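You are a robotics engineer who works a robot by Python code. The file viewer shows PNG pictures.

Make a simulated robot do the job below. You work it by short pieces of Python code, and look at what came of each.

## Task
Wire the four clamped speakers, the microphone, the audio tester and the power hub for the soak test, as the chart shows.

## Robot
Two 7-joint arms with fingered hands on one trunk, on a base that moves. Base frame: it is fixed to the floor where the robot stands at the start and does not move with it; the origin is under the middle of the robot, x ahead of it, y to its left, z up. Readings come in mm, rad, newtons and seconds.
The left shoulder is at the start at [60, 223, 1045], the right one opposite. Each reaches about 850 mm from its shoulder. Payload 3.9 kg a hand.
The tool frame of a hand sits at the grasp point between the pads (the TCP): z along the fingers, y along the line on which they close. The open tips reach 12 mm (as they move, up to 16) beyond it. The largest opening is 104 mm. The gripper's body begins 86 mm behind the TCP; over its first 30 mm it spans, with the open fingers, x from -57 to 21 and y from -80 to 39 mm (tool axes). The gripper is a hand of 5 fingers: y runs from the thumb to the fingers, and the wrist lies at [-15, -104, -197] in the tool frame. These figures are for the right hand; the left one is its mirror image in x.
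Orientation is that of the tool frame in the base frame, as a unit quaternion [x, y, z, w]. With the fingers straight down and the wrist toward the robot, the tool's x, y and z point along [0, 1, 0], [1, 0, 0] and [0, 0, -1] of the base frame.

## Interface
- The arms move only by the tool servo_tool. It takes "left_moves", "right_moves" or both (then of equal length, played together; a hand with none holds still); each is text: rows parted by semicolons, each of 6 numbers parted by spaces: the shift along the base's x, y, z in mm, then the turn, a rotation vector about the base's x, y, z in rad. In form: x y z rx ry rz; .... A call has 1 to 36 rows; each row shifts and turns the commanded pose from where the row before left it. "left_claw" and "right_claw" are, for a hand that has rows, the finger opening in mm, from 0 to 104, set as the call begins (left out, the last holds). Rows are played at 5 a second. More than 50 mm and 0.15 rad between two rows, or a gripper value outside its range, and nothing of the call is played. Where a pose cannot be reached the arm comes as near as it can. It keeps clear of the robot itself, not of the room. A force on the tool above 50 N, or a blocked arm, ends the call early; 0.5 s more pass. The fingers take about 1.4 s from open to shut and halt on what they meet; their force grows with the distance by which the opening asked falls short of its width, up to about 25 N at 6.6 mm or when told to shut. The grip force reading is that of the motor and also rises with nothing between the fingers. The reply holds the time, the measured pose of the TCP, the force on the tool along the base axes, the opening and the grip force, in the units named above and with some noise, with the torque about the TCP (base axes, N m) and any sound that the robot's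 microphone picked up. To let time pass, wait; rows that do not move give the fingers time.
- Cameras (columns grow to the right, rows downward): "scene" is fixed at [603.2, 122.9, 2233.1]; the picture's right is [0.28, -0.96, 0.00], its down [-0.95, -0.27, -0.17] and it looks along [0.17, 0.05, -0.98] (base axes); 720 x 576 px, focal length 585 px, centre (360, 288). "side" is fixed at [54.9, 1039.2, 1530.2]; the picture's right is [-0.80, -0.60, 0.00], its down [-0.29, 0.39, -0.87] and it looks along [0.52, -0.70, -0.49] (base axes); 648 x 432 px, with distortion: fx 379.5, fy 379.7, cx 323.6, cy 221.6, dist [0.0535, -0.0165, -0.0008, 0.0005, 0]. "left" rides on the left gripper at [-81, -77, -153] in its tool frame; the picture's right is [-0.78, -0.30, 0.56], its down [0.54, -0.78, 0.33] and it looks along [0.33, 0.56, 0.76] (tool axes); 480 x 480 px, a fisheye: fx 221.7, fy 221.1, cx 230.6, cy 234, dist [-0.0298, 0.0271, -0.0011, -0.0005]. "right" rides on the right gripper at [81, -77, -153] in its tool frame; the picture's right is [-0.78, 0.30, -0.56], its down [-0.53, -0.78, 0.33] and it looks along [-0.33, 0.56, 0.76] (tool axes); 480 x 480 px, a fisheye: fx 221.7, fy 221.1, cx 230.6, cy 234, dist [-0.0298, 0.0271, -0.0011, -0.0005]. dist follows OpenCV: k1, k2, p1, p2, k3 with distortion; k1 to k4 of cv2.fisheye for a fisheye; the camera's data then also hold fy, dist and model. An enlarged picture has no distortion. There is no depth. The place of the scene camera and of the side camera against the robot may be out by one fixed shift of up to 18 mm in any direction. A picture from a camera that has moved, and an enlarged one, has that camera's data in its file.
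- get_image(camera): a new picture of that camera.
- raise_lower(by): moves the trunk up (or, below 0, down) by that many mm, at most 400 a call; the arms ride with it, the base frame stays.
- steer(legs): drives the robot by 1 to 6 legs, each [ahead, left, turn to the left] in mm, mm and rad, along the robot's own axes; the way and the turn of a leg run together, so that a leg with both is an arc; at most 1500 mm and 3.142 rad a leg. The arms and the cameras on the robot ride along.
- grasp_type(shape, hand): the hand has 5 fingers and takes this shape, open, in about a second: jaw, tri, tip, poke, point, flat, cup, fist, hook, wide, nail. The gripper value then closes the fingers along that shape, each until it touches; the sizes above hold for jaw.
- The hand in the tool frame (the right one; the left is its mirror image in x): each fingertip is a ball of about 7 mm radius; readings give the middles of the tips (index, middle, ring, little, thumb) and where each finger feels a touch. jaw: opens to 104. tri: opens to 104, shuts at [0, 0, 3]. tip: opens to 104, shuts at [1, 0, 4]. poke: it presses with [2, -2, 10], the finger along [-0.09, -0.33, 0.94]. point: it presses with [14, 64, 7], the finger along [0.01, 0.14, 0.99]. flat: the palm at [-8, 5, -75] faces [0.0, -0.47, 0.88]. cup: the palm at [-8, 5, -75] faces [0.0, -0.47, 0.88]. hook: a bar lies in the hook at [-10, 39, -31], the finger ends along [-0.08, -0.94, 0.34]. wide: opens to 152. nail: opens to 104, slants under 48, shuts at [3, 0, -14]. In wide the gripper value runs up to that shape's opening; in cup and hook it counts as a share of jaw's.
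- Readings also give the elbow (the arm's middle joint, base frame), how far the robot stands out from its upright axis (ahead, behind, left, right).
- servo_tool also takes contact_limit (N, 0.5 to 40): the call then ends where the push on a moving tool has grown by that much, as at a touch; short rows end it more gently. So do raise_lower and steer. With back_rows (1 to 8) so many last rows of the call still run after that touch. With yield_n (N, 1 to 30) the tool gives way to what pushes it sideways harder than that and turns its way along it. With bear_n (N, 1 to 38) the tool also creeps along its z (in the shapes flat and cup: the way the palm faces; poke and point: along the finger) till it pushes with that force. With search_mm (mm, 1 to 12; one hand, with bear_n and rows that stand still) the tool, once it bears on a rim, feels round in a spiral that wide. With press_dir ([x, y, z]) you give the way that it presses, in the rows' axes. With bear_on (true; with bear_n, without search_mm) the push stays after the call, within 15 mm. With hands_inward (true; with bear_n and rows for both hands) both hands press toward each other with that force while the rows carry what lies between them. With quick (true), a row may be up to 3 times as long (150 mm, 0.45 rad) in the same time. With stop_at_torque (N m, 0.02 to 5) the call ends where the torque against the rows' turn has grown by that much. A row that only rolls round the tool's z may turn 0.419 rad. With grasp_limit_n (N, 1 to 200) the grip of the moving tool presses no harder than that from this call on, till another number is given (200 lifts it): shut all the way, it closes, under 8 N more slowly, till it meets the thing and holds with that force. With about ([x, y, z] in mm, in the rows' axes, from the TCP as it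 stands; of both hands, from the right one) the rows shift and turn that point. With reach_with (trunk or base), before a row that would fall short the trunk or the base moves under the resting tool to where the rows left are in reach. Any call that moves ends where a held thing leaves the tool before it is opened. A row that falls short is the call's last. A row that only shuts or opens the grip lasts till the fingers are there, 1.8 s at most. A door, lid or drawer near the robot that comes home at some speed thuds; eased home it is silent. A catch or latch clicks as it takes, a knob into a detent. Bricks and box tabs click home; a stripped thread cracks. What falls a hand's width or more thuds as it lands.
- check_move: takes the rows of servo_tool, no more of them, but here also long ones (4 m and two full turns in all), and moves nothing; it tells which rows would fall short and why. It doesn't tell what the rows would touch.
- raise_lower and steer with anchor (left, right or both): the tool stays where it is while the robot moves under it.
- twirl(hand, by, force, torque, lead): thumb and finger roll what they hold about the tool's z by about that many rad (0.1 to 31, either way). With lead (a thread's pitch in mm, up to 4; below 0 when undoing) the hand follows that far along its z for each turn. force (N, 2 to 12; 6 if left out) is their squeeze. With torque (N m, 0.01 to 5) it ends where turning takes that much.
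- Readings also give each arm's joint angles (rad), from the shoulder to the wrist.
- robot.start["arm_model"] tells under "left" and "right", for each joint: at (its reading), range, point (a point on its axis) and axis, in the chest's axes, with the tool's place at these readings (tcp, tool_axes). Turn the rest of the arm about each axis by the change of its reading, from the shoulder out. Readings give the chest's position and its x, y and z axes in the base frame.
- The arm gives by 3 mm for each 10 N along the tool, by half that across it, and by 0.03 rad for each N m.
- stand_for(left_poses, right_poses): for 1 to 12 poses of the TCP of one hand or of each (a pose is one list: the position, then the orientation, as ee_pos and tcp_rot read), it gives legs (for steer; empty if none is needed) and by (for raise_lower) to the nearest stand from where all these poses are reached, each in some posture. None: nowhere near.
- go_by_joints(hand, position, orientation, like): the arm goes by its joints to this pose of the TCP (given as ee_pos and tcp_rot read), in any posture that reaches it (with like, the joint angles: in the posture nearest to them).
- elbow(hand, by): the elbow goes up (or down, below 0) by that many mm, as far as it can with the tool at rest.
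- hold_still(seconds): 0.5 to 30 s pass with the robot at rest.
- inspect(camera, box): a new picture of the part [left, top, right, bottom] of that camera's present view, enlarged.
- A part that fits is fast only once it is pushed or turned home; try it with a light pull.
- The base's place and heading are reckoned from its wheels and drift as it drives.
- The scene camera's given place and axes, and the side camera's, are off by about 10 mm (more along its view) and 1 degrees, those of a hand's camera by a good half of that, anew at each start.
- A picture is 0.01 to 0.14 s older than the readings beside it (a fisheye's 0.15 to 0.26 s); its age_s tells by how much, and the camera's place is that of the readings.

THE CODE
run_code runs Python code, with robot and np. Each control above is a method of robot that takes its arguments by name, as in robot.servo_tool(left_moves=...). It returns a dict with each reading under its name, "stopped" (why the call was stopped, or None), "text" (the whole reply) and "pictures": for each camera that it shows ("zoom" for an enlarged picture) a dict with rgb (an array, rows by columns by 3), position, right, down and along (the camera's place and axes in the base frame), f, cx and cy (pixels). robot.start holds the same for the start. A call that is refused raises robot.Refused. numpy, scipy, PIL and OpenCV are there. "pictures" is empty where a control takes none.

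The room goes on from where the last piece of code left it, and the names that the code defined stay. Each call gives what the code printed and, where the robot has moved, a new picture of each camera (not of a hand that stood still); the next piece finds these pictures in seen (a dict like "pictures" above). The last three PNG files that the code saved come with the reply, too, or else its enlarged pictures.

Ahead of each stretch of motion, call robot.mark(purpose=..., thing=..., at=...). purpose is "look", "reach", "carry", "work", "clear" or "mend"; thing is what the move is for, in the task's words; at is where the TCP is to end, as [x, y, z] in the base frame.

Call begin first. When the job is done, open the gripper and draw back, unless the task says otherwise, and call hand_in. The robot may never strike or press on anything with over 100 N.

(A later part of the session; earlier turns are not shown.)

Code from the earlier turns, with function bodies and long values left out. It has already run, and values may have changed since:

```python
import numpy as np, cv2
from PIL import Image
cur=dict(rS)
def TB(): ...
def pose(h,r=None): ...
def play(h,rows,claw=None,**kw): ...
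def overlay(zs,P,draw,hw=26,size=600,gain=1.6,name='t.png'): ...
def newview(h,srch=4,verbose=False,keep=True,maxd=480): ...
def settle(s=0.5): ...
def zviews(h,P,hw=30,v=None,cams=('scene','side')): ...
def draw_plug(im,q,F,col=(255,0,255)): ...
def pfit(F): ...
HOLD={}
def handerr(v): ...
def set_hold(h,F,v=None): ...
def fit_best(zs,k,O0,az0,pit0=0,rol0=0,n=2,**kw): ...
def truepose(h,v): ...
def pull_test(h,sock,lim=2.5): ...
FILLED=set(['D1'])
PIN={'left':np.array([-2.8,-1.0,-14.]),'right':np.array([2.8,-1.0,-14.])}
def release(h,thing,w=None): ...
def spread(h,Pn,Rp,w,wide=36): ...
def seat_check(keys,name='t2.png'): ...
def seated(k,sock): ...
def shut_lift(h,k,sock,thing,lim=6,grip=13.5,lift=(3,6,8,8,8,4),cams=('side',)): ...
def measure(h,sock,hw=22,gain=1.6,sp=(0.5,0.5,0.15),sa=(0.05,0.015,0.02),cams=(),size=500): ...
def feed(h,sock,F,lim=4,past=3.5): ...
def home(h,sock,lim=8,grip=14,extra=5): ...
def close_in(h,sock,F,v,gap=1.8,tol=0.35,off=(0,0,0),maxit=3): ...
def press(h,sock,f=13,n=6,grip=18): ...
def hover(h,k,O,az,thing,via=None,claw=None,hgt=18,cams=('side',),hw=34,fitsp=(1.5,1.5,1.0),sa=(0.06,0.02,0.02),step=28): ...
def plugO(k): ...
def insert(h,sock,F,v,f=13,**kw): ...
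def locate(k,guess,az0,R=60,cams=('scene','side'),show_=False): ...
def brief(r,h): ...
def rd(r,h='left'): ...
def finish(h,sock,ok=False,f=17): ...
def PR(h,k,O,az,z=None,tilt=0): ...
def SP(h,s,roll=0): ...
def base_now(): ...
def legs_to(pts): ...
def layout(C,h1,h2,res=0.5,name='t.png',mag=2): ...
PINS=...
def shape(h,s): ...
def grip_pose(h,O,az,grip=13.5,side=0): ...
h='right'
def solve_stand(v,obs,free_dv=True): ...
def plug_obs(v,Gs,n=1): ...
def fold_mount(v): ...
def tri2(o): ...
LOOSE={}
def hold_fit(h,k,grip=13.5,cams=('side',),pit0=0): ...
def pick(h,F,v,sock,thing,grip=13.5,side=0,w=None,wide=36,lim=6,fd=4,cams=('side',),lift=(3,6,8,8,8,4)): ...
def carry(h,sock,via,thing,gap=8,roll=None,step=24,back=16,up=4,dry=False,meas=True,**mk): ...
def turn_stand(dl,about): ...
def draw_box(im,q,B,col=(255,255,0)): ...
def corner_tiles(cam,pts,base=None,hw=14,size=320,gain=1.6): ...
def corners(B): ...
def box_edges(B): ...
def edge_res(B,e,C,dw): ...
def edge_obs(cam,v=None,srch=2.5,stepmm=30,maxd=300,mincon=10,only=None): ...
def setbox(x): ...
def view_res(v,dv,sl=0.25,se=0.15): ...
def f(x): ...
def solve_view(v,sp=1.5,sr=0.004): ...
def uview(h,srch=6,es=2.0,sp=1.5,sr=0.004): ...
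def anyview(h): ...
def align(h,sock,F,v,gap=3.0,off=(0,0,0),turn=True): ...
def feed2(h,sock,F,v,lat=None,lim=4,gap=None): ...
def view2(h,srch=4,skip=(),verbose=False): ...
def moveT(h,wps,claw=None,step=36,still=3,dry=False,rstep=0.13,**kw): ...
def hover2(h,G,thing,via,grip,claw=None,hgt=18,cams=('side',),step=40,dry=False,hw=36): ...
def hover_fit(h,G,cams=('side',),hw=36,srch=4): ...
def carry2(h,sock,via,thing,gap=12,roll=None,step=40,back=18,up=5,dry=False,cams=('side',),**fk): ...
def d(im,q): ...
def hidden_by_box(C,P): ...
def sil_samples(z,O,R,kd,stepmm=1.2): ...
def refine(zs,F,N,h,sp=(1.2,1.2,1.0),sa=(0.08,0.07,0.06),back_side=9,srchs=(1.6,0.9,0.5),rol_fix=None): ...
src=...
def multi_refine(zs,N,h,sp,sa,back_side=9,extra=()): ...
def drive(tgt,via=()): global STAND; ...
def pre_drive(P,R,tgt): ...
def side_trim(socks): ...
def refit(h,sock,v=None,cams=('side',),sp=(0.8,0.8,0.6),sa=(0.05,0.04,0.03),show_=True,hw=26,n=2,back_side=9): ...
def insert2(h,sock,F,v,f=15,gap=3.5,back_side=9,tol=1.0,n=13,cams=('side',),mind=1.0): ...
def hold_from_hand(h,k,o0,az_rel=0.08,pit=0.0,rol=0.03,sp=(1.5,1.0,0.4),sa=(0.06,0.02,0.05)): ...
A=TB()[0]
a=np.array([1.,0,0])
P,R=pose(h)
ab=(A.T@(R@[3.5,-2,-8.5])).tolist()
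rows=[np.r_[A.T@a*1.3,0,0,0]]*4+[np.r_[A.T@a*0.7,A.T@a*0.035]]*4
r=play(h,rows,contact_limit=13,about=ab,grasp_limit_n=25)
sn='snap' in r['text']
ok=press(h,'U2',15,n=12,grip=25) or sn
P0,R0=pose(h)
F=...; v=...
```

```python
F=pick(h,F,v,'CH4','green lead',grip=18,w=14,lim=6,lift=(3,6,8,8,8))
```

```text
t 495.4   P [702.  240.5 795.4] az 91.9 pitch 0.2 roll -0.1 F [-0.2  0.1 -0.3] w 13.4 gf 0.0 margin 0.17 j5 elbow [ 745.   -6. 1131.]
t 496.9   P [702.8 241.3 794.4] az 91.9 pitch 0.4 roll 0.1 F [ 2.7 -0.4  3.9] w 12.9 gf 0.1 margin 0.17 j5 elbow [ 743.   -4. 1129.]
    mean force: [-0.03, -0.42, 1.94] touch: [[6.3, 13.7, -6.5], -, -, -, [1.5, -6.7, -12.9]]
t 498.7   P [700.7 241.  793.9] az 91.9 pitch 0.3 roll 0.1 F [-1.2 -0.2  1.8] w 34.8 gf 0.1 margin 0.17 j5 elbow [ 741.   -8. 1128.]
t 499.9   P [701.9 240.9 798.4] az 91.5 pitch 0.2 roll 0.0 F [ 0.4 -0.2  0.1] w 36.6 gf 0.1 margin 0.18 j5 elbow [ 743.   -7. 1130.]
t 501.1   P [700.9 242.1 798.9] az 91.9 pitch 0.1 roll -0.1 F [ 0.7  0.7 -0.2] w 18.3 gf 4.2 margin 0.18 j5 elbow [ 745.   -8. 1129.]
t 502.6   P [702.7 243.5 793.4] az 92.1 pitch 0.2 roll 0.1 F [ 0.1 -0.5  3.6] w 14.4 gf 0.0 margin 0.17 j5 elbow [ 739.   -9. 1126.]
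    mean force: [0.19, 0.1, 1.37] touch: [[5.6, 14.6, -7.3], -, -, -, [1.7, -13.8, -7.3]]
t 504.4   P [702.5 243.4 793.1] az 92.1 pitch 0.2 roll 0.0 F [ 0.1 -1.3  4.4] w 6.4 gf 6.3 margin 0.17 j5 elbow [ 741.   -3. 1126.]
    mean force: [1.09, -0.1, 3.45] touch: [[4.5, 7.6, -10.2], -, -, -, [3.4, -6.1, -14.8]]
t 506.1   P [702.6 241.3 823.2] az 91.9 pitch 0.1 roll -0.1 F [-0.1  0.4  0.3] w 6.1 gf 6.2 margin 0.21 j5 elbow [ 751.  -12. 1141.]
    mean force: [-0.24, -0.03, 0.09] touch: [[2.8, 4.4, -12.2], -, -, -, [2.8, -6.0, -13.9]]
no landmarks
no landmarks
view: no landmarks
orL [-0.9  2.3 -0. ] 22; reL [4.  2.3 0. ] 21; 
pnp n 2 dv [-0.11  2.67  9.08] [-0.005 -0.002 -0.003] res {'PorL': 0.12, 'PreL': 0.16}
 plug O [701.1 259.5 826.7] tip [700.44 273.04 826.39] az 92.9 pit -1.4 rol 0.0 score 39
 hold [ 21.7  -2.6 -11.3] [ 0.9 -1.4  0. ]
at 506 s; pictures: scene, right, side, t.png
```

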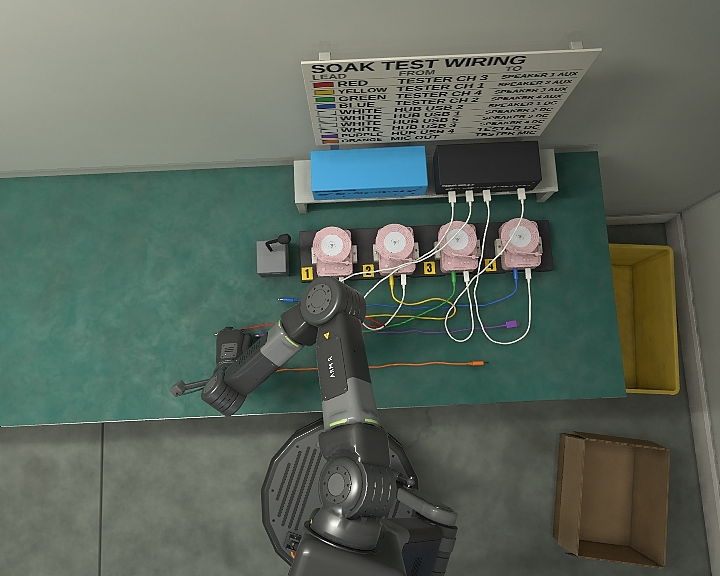

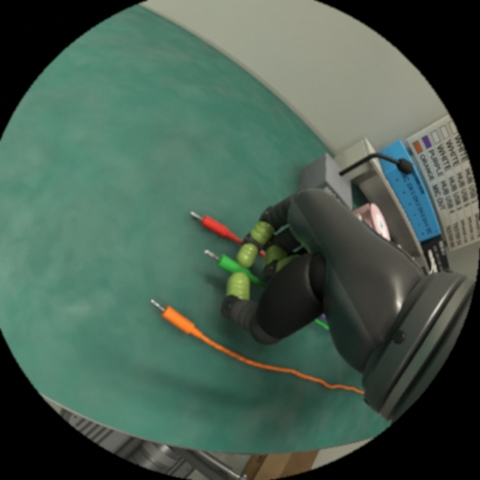

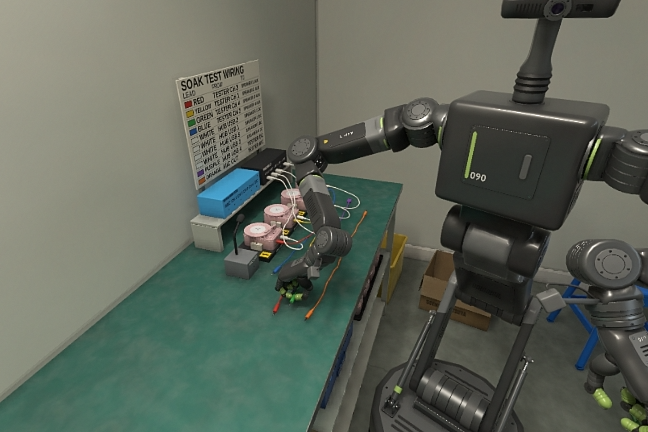

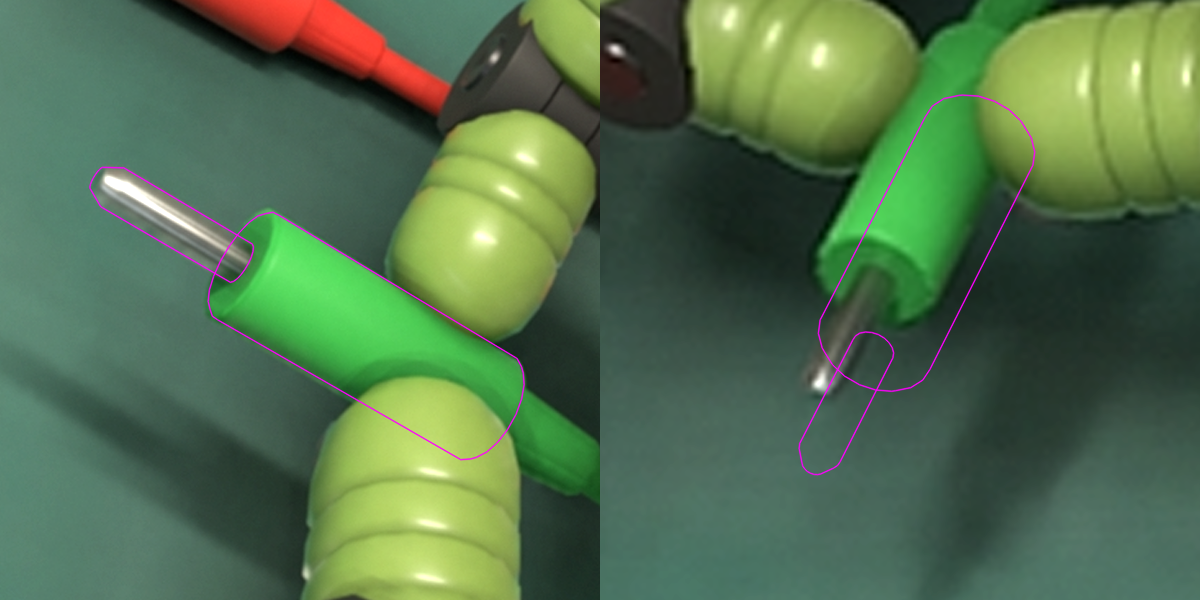

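```python
for k in ('reL','orL'): LOOSE.pop(k,None)
F,v=carry2(h,'CH4',[((680,150,860),0.1),((675,-50,930),0.5),((780,-165,985),0.95)],'green lead',gap=20,roll=0,back_side=-4,sa=(0.08,0.05,0.01),sp=(1.0,1.0,0.7))
```

```text
22 rows right hand would fall short: row 7, 8, 9 (row 7: joint 4 at its end (1 is at the shoulder); short by 6.0 mm and 0.017 rad; another posture of the arm reaches the last pose; with reach_with the robot looks for a place from which the rows are in reach)
at 506 s; pictures: scene, side
```

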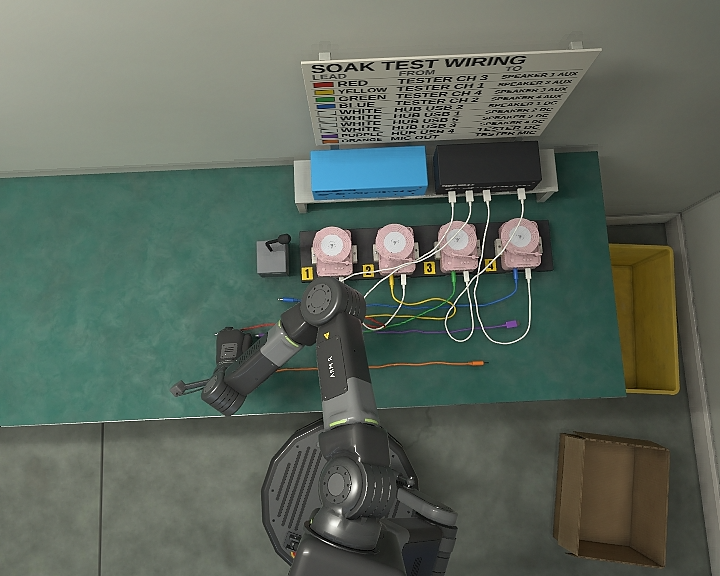

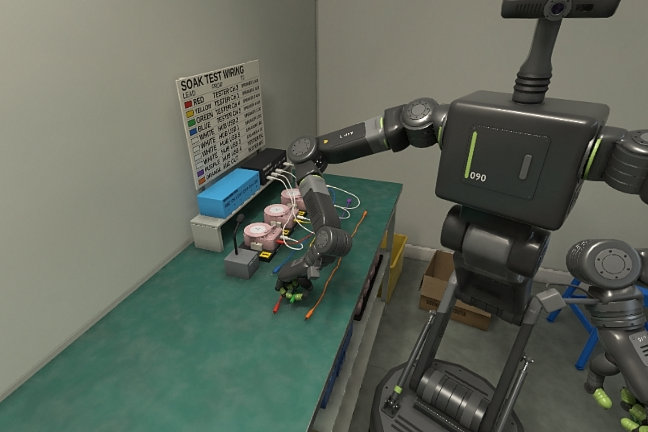

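```python
F,v=carry2(h,'CH4',[((688,150,850),0.3),((688,-50,890),0.8),((790,-170,975),1.0)],'green lead',gap=20,roll=0,back_side=-4,sa=(0.08,0.05,0.01),sp=(1.0,1.0,0.7))
```

```text
22 rows every row is in reach
t 512.4   P [ 971.2 -157.6  914.8] az -0.9 pitch 1.4 roll 0.2 F [0.5 0.7 0.1] w 4.9 gf 6.1 margin 0.65 j6 elbow [ 739. -176. 1288.]
    mean force: [0.18, -0.01, -0.26] touch: [[3.3, 2.9, -12.4], -, -, -, [2.8, -5.6, -12.9]]
view n 7 dv [ 0.3 -1.2 -0.3  4.5  0.6 -9.9] res med 0.14 max 0.25 
 uview lm 7 edges FFFFBFFFFFFBBBRRR dv [ 1.2 -2.4 -0.8  2.2 -2.  -8.2] bad 0 sd [0.2 0.3 0.1]
 handerr [ 0.8 -2.1  2.1]
  q [(30.6, [0.0, 0.0, 0.0]), (30.5, [-0.0, -0.0, -0.0]), (30.5, [0.0, -0.0, -0.0]), (30.4, [0.0, -0.0, -0.0])]
 moved in hand [ 0.7  0.  -1.1] | tip-socket [-22.99   0.37  -1.62] az -1.2 pit -1.8 rol -0.6 [(65, 67), (13, 13)]
at 512 s; pictures: scene, right, side, t.png
```

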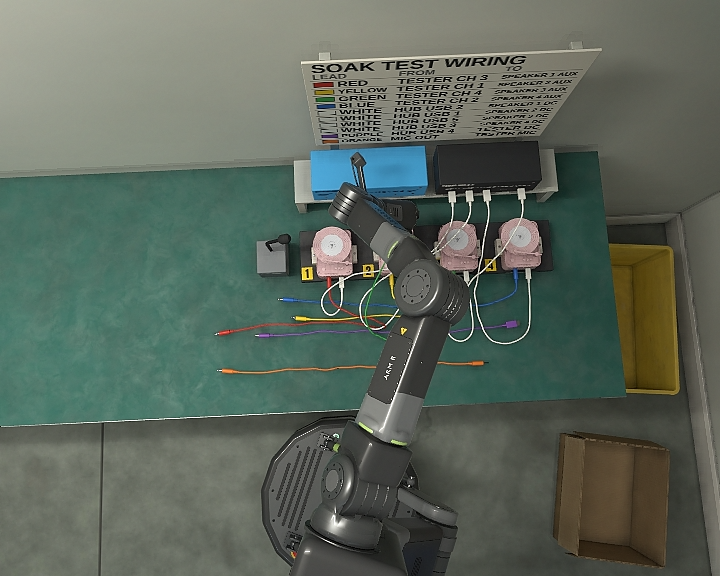

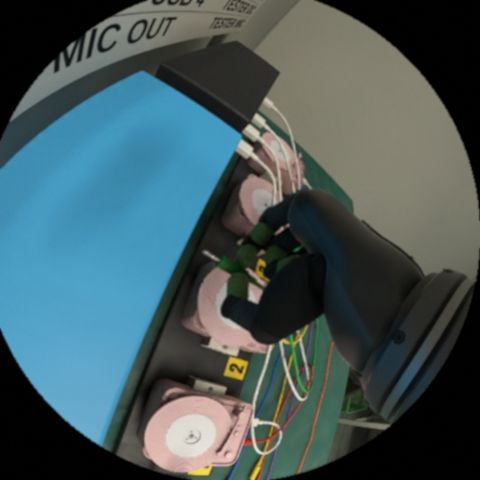

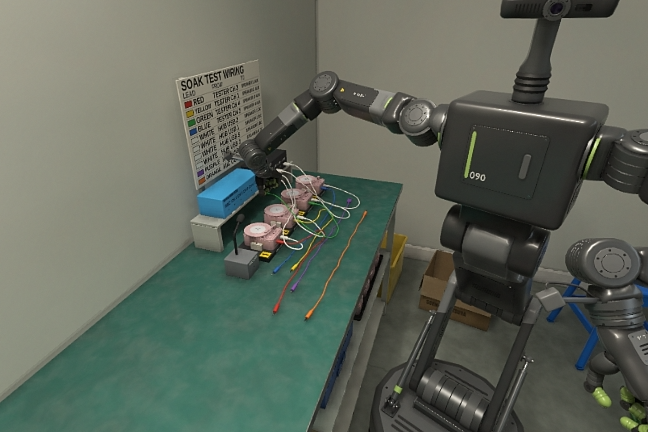

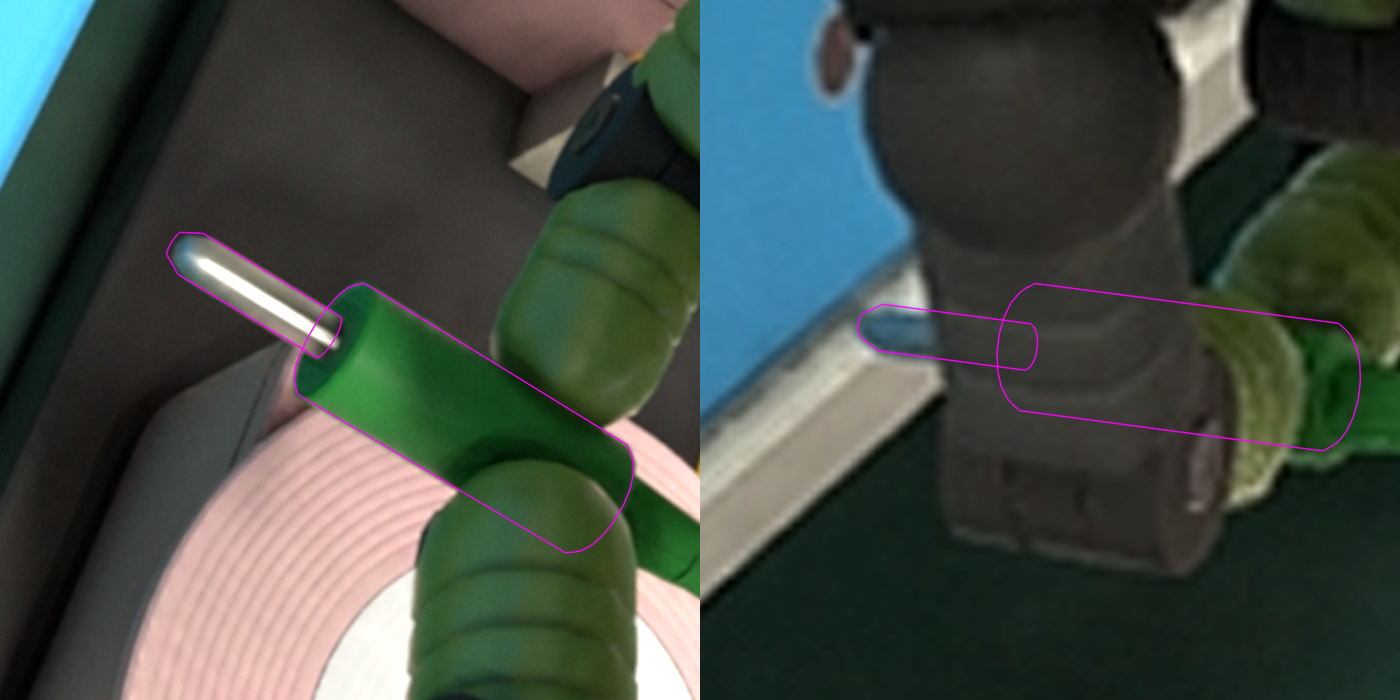

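```python
ok,F,v=insert2(h,'CH4',F,v,f=17,back_side=-8,n=11,mind=3);print(ok)
```

```text
t 514.0   P [ 992.1 -157.1  913.9] az 0.2 pitch 3.1 roll -0.0 F [-0.7  0.5 -0.3] w 4.9 gf 6.4 margin 0.67 j6 elbow [ 741. -170. 1281.]
view n 8 dv [ 0.5 -1.  -2.2  3.2  1.6 -7.8] res med 0.14 max 0.18 
 uview lm 8 edges FFFFBBBFFFFFFBBBBRRR dv [ 1.  -1.4 -2.4  2.6  0.5 -6.7] bad 0 sd [0.2 0.3 0.1]
  q [(12.9, [0.0, 0.0, 0.0]), (12.6, [-0.1, -0.0, -0.1]), (12.5, [0.0, 0.2, 0.1]), (12.5, [-0.2, -0.2, -0.2])]
 moved in hand [-0.   0.1  0.2] | tip-socket [-3.15  1.57  0.05] az -0.3 pit -0.0 rol -0.4 [(28, 30), (9, 9)]
t 514.9   P [ 992.6 -161.   915.4] az 0.2 pitch 3.1 roll 0.1 F [ 0.7 -0.9  0.2] w 5.5 gf 5.9 margin 0.67 j6 elbow [ 741. -170. 1281.]
view n 7 dv [  0.4  -0.7  -1.8   4.    1.4 -10.1] res med 0.12 max 0.22 
 uview lm 7 edges FFFFBBBFFFFFFBBBBRRR dv [ 1.3 -1.9 -2.3  1.9 -1.  -7.7] bad 0 sd [0.2 0.3 0.1]
  q [(12.1, [0.0, 0.0, 0.0]), (12.1, [-0.0, 0.0, 0.0]), (12.0, [-0.0, -0.0, 0.0]), (12.0, [-0.0, -0.0, 0.0])]
 moved in hand [-0.3  1.1 -0.2] | tip-socket [-2.79  0.76  0.54] az 1.3 pit -0.8 rol -0.4 [(26, 30), (13, 13)]
t 517.7 stopped in row 11 (right hand): the force on the tool change  P [1002.9 -159.8  914. ] az 0.2 pitch 3.1 roll -0.0 F [-2.6  0.7 -0.3] w 5.1 gf 6.0 margin 0.67 j6 elbow [ 744. -166. 1273.]
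    touch: [[0.6, 2.1, -9.7], -, -, -, [1.8, -7.1, -12.0]]
depth by hand 7.6
t 520.4   P [1012.9 -159.8  916.3] az 0.0 pitch 3.1 roll 0.1 F [-10.7   2.    0.9] w 3.3 gf 24.7 margin 0.65 j6 elbow [ 750. -158. 1262.]
    mean force: [-9.82, -1.7, 0.67] touch: [[1.9, 3.4, -10.9], -, -, -, [0.2, -5.1, -13.2]]
to home -4.0
t 522.0  heard: snap  P [1014.9 -160.2  915. ] az 0.1 pitch 3.0 roll 0.2 F [-17.6   2.4   2.1] w 3.2 gf 25.0 margin 0.65 j6 elbow [ 750. -156. 1260.]
    mean force: [-14.8, -2.52, 1.33] touch: [[1.5, 3.3, -10.9], -, -, -, [-0.9, -4.6, -11.6]]
to home -5.9
t 523.2   P [1013.  -159.1  915. ] az 0.2 pitch 3.2 roll 0.0 F [5.8 1.2 0.1] w 3.2 gf 25.4 margin 0.66 j6 elbow [ 747. -162. 1268.]
    mean force: [-2.63, 0.56, 1.13] touch: [[1.6, 2.6, -10.7], -, -, -, [2.1, -6.4, -12.0]]
pull: moved -1.9 force 5.8
True
at 523 s; pictures: scene, right, side, t.png
```

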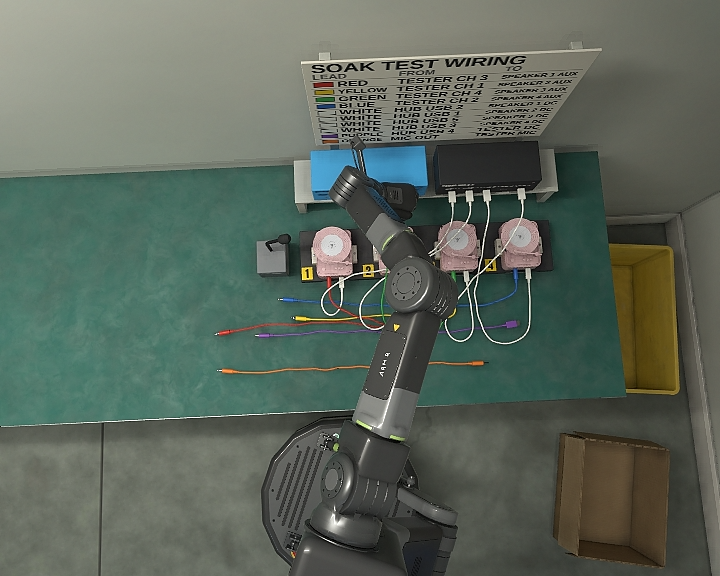

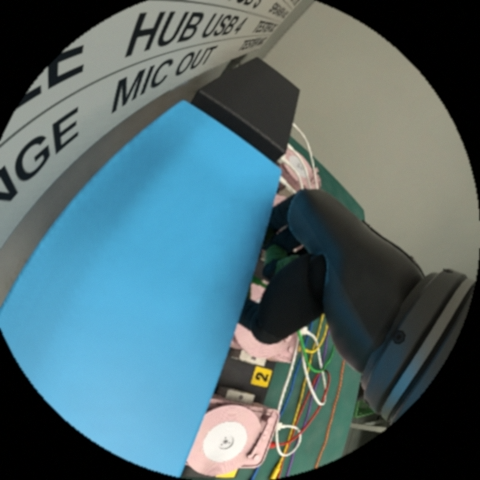

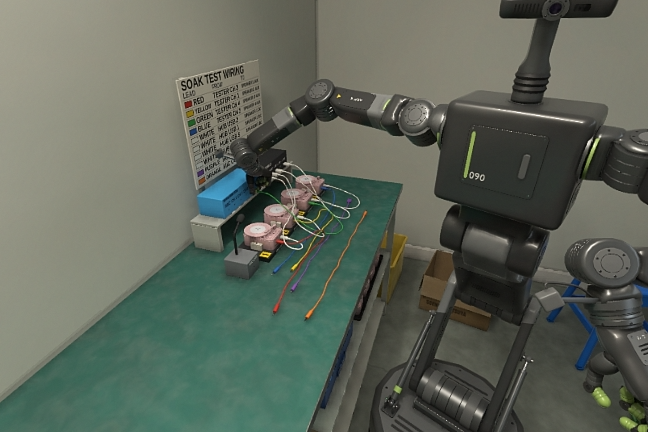

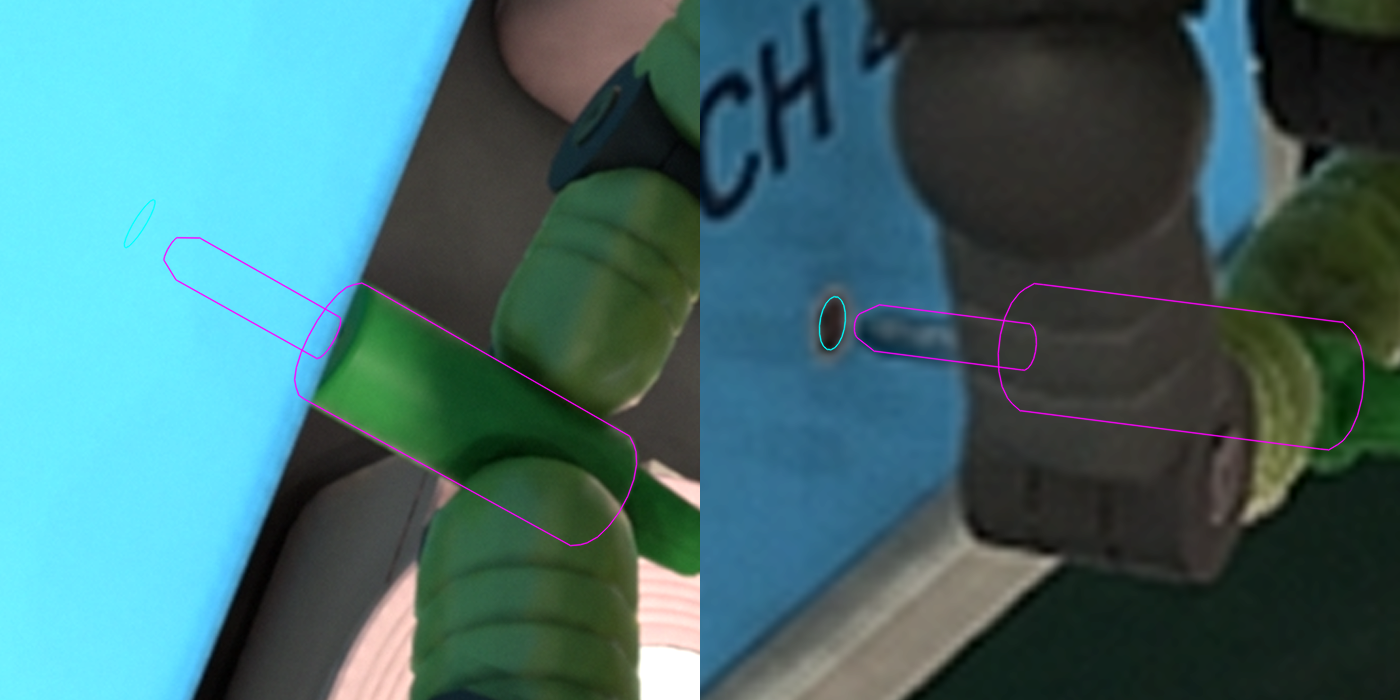

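```python
DVD=np.array([0,0,-1.4,0,0.001,-0.003])
def view2(h,srch=4,skip=(),verbose=False):
    v=newview(h,srch=srch,keep=False,maxd=560);v['weak']=len(v['obs'])<5
    if v['weak']: v['dv']=DVD.copy() if h=='right' else np.zeros(6)
    return v
def hover_fit(h,G,cams=('side',),hw=36,srch=4):
    k=G['k'];v=view2(h,srch=srch);v,zs=zviews(h,G['O'],cams=cams,hw=hw+8,v=v)
    if v['weak']: F=fit_best(zs[:1],k,G['O'],G['az'],G['pit'],n=3,sp=(2.5,2.5,0.05),sa=(0.05,0.01,0.01))
    else: F=fit_best(zs,k,G['O'],G['az'],G['pit'],sp=(1.5,1.5,0.6),sa=(0.05,0.03,0.02))
    pfit(F);print(' expected',G['O'].round(1),'weak',v['weak'],'handerr',handerr(v).round(1))
    overlay(zs,F['O']-F['R'][:,0]*14,lambda im,q:draw_plug(im,q,F),hw=hw,gain=1.1,size=600);return F,v
def hold_fit(h,k,grip=13.5,cams=('side',),pit0=0):
    v=view2(h,skip=(k,));P,R=truepose(h,v);xi=R[:,0]*(1 if h=='right' else -1);az=np.arctan2(xi[1],xi[0]);boot=grip>28
    O=P+xi*(grip+3.7)+R@([0,-5.5,-9.7] if boot else [0,-2.2,-11.7]);da=0.07*boot*(1 if h=='right' else -1)
    v,zs=zviews(h,O,cams=cams,v=v)
    if v['weak']: F=fit_best(zs[:1],k,O,az+da,pit0,n=3,sp=(1.5,1.2,0.4),sa=(0.07,0.02,0.05),piv=grip)
    else: F=fit_best(zs,k,O,az+da,pit0,sp=(1.2,1.2,0.8),sa=(0.07,0.04,0.06),piv=grip)
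    pfit(F);set_hold(h,F,v);print(' hold',HOLD[h]['o'].round(1),np.degrees([F['az']-az,F['pit'],F['rol']]).round(1))
    overlay(zs,F['O']-xi*8,lambda im,q:draw_plug(im,q,F),hw=26,gain=1.2,size=600);return F
PINS[('right','nail')]=np.array([2.8,-0.3,-14.]);PIN['right']=PINS[('right','nail')].copy()
release(h,'green lead',w=16)
Gr=locate('reL',(741,272),1.57)
P0,R0=pose(h)
F,v=hover2(h,Gr,'red lead',[(P0+[-14,0,35],0),((840,-20,1000),0.3),((765,170,930),0.85)],19.5,step=44,claw=None)
if F is not None and np.linalg.norm(F['O']-Gr['O'])<3.5:
    Image.open('t.png').save('t2.png')
    F=pick(h,F,v,'CH3','red lead',grip=19.5,w=16,lim=6,lift=(3,6,8,8,8))
```

```text
t 524.1   P [1011.3 -161.   913.5] az 0.0 pitch 3.0 roll 0.1 F [-0.4  0.3 -1. ] w 12.7 gf 0.0 margin 0.66 j6 elbow [ 747. -162. 1268.]
 plug O [740.9 281.2 805.8] tip [739.22 294.71 805.63] az 97.1 pit -0.8 rol 0.0 score 84
19 rows every row is in reach
t 529.5   P [743.6 260.  811.8] az 97.5 pitch 0.1 roll -0.1 F [ 0.6 -0.5 -0.1] w 15.9 gf 0.1 margin 0.10 j5 elbow [ 738.  -40. 1108.]
no landmarks
no landmarks
view: no landmarks
 plug O [740.3 281.4 805.8] tip [738.71 294.92 805.63] az 96.9 pit -0.8 rol 0.0 score 48
 expected [740.9 281.2 805.8] weak True handerr [-0.7  0.2  1.2]
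t 531.4   P [745.8 258.7 795.5] az 96.9 pitch 0.1 roll -0.2 F [-0.3 -1.  -0.1] w 15.9 gf 0.1 margin 0.08 j5 elbow [ 734.  -34. 1101.]
t 532.7   P [745.6 258.7 792.5] az 97.1 pitch 0.2 roll -0.1 F [ 0.6 -1.1  3.2] w 16.7 gf 0.1 margin 0.08 j5 elbow [ 733.  -38. 1102.]
    mean force: [0.17, 0.38, 2.06] touch: [[5.9, 15.5, -7.2], -, -, -, [2.6, -14.9, -7.6]]
t 534.5   P [745.7 258.4 792.5] az 97.1 pitch 0.2 roll -0.1 F [ 1.  -1.4  3.9] w 5.9 gf 5.6 margin 0.08 j5 elbow [ 733.  -38. 1102.]
    mean force: [0.93, -0.09, 3.15] touch: [[5.2, 7.2, -10.5], -, -, -, [3.5, -6.3, -13.6]]
t 536.2   P [745.2 259.  825.3] az 97.1 pitch 0.1 roll -0.2 F [ 0.1  0.1 -0.7] w 5.2 gf 5.8 margin 0.13 j5 elbow [ 740.  -42. 1118.]
    mean force: [-0.16, -0.35, -0.32] touch: [[4.5, 3.6, -11.9], -, -, -, [3.5, -5.9, -14.4]]
no landmarks
no landmarks
view: no landmarks
 plug O [738.9 282.5 836.4] tip [737.05 295.98 836.33] az 98.0 pit -0.2 rol 0.0 score 36
 hold [ 24.4  -2.8 -11.4] [ 1.  -0.2  0. ]
at 536 s; pictures: scene, right, side, t2.png, t.png
```

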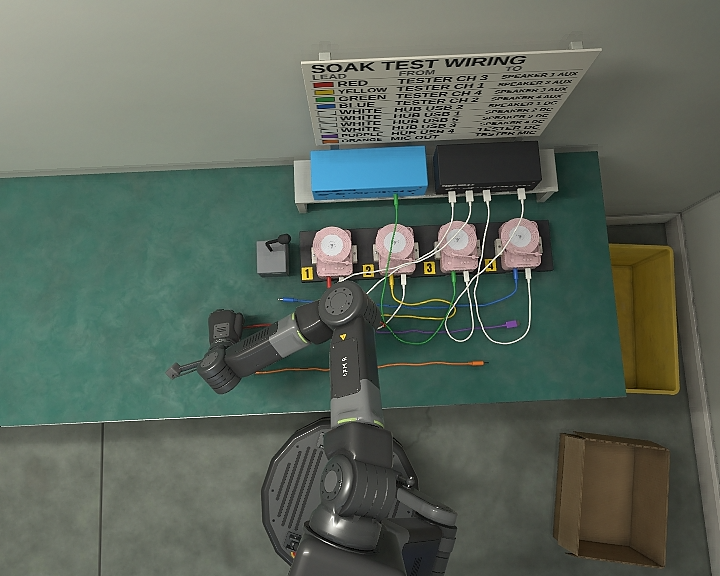

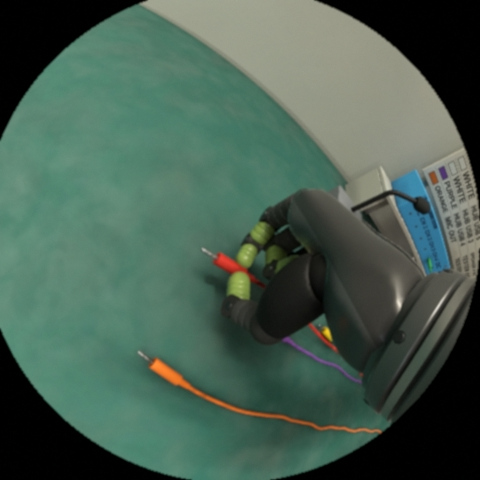

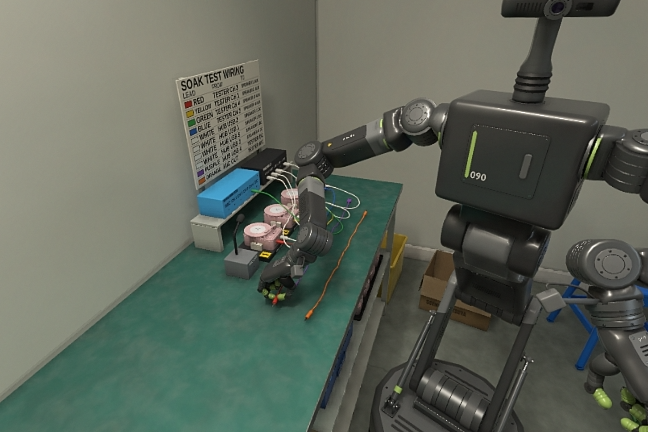

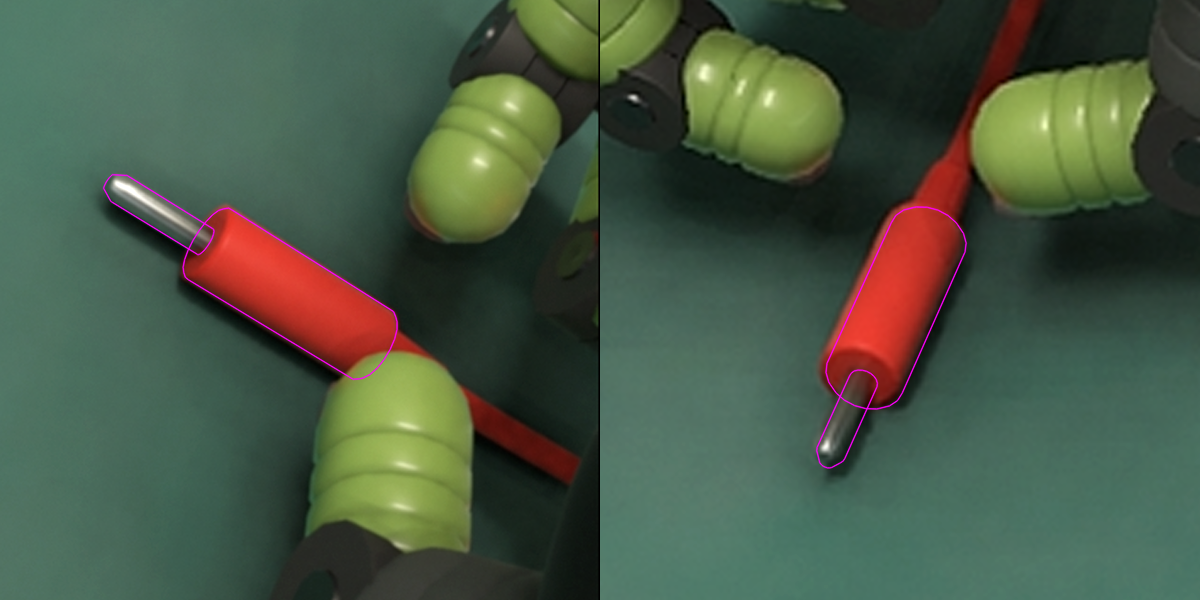

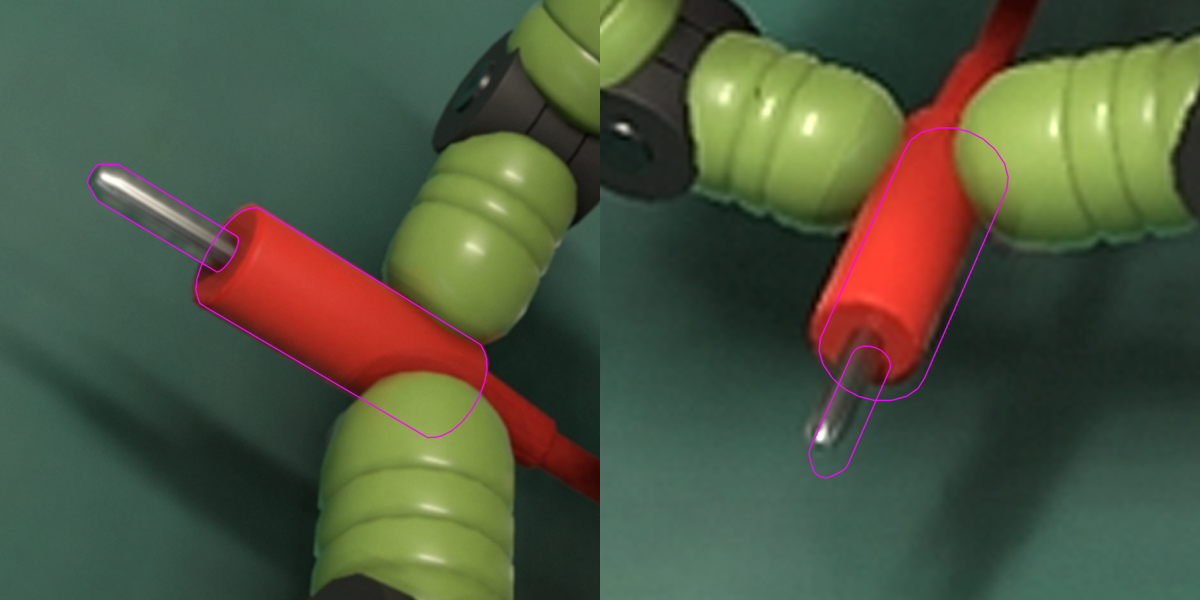

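```python
F,v=carry2(h,'CH3',[((740,170,870),0.25),((765,0,945),0.8),((860,-105,965),1.0)],'red lead',gap=18,roll=0.03,back_side=-5,sa=(0.08,0.05,0.01),sp=(1.0,1.0,0.7))
```

```text
21 rows every row is in reach
t 541.8   P [ 976.7 -118.4  913.5] az -1.5 pitch 0.0 roll 2.3 F [ 0.5 -0.  -0.4] w 5.2 gf 6.0 margin 0.51 j6 elbow [ 749. -154. 1267.]
    mean force: [0.24, 0.02, 0.16] touch: [[3.5, 2.3, -11.0], -, -, -, [3.1, -5.4, -12.6]]
view n 8 dv [ 0.7 -2.2 -1.7  3.1  1.3 -7.7] res med 0.13 max 0.18 
 uview lm 8 edges FFBBFFFFFFFBBBBBRRR dv [ 1.1 -2.5 -1.7  2.3 -0.1 -6.8] bad 0 sd [0.2 0.3 0.1]
 handerr [ 1.1 -1.7  3. ]
  q [(35.7, [0.0, 0.0, 0.0]), (35.7, [-0.3, -1.0, -1.7]), (35.6, [-0.3, -0.9, -1.6]), (35.6, [-0.3, -1.0, -1.7])]
 moved in hand [ 1.   0.5 -0.3] | tip-socket [-15.37   1.51  -1.95] az -0.6 pit -0.8 rol -2.4 [(63, 63), (0, 0)]
at 542 s; pictures: scene, right, side, t.png
```

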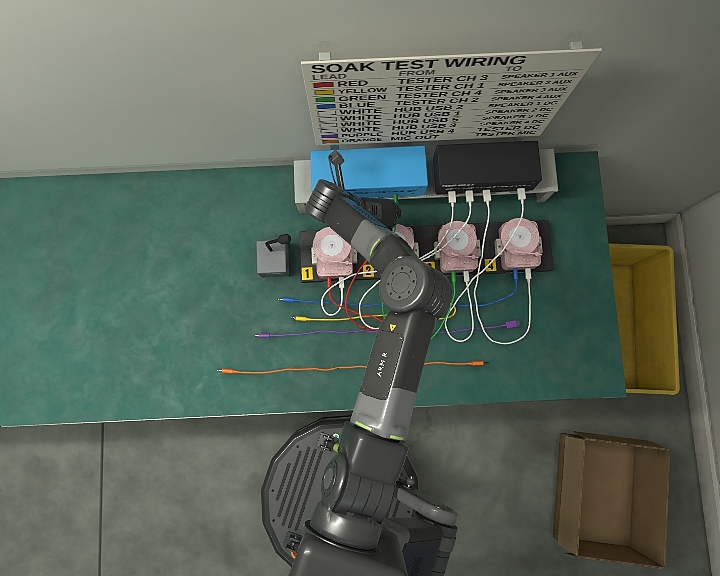

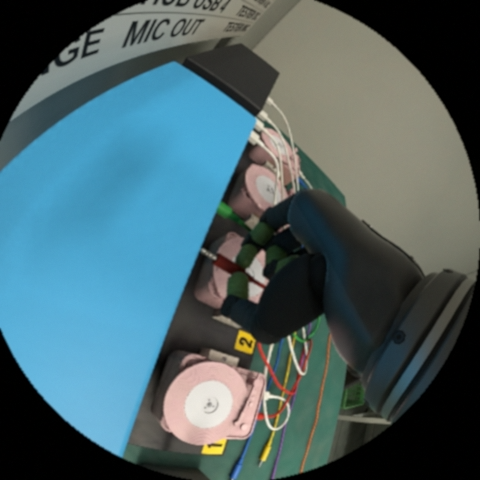

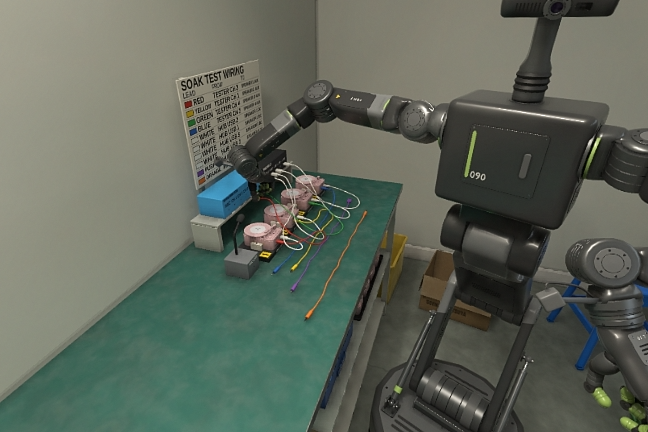

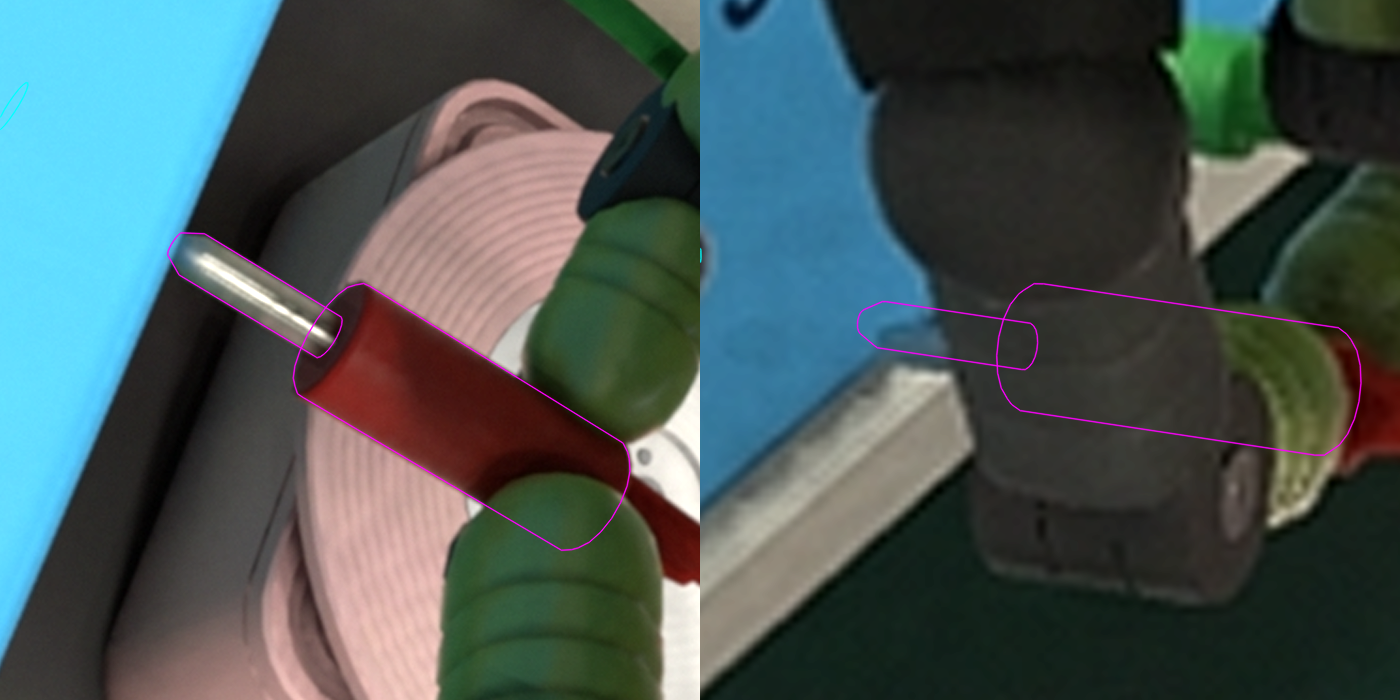

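```python
src2=src.replace("G['q']=sum((c[4]*(0.35 if c[0] else 0.25))**2*","G['q']=sum((2.5 if c[0] else 1)*(c[4]*(0.35 if c[0] else 0.25))**2*").replace("(0.6 if pi else 1)","(0.6 if pi and not far else 1)")
assert src2!=src;exec(src2)
F,v=refit(h,'CH3',v=v,back_side=-7,sa=(0.08,0.06,0.01),sp=(1.0,1.0,0.7))
```

```text
q [(44.2, [0.0, 0.0, 0.0]), (44.1, [0.0, 0.0, -0.0]), (44.1, [0.0, -0.0, -0.0]), (44.0, [0.0, 0.0, 0.0])]
 moved in hand [ 0.6 -0.5 -2. ] | tip-socket [-15.75   0.51  -3.64] az -2.0 pit -3.0 rol -2.4 [(63, 63), (13, 13)]
at 542 s; pictures: t.png
```

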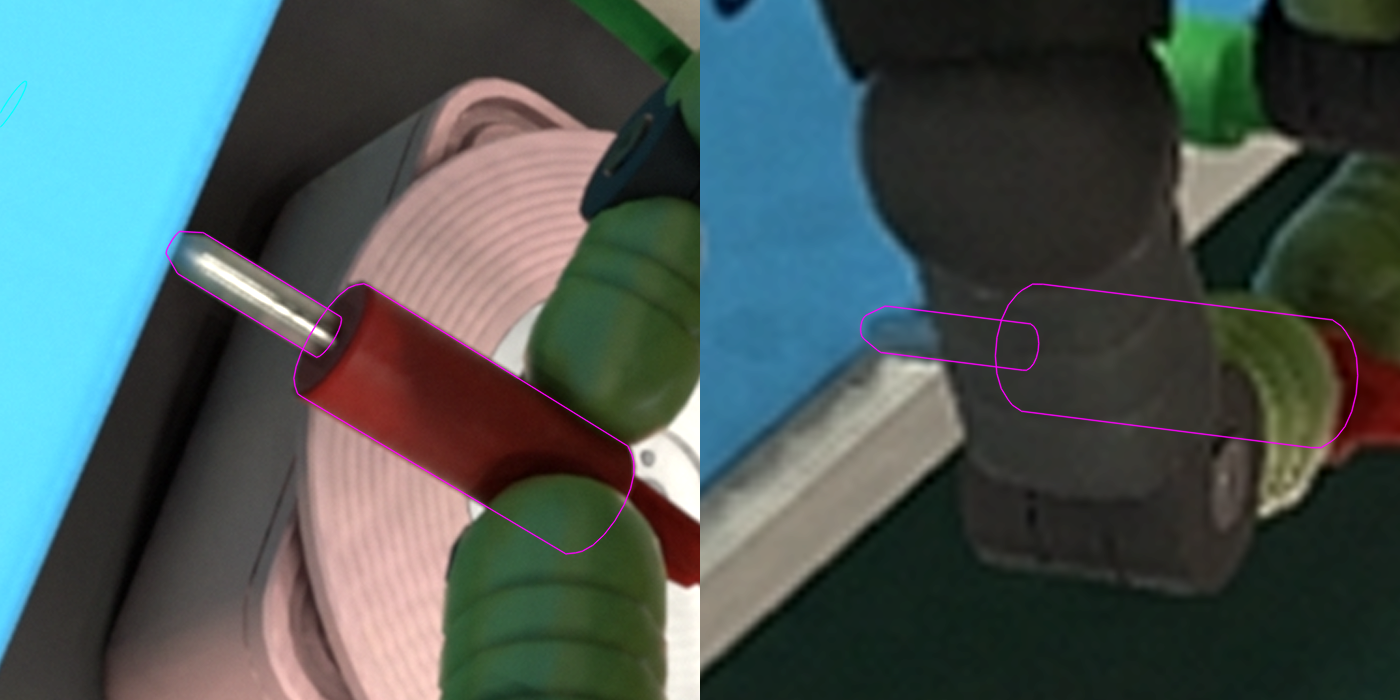

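```python
ok,F,v=insert2(h,'CH3',F,v,f=18,back_side=-8,n=13,mind=3,tol=1.1);print(ok)
```

```text
t 543.3   P [ 989.3 -118.8  914.7] az 0.4 pitch 2.6 roll 2.0 F [ 0.  -0.6 -0.2] w 5.2 gf 6.1 margin 0.56 j6 elbow [ 749. -156. 1269.]
view n 8 dv [  0.1  -0.7  -2.5   2.2   0.6 -10.4] res med 0.14 max 0.28 
 uview lm 8 edges FFBBFFFFFFFBBBBBRRR dv [ 0.8 -1.3 -2.8  1.2 -1.5 -8.4] bad 0 sd [0.2 0.3 0.1]
  q [(29.6, [0.0, 0.0, 0.0]), (29.5, [0.0, -0.0, -0.0]), (29.4, [-0.0, -0.0, -0.0]), (29.4, [0.0, -0.0, -0.0])]
 moved in hand [ 0.2  0.1 -0.2] | tip-socket [-4.43  0.36 -0.17] az -0.2 pit -1.0 rol -2.4 [(41, 44), (14, 14)]
t 546.5 stopped in row 13 (right hand): the force on the tool change  P [1001.2 -119.3  915.4] az 0.5 pitch 3.1 roll 2.0 F [-0.2 -0.5 -0.3] w 5.2 gf 5.7 margin 0.55 j6 elbow [ 751. -150. 1258.]
    touch: [[0.1, 3.0, -10.1], -, -, -, [2.5, -5.8, -12.9]]
depth by hand 7.5
t 549.3  heard: snap  P [1010.8 -119.2  916.6] az 0.4 pitch 2.9 roll 2.1 F [-16.5   1.    0.2] w 2.8 gf 25.0 margin 0.52 j6 elbow [ 754. -142. 1246.]
    mean force: [-9.94, -2.65, 0.26] touch: [[2.2, 2.6, -10.5], -, -, -, [0.8, -5.2, -12.2]]
to home -3.5
t 550.5   P [1007.6 -119.4  916.4] az 0.6 pitch 3.2 roll 2.0 F [4.  2.5 0.5] w 3.1 gf 25.1 margin 0.54 j6 elbow [ 752. -146. 1255.]
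    mean force: [-3.41, -0.18, 0.24] touch: [[2.0, 2.5, -11.6], -, -, -, [3.9, -6.2, -12.0]]
pull: moved -3.2 force 4.0
True
at 551 s; pictures: scene, right, side, t.png
```

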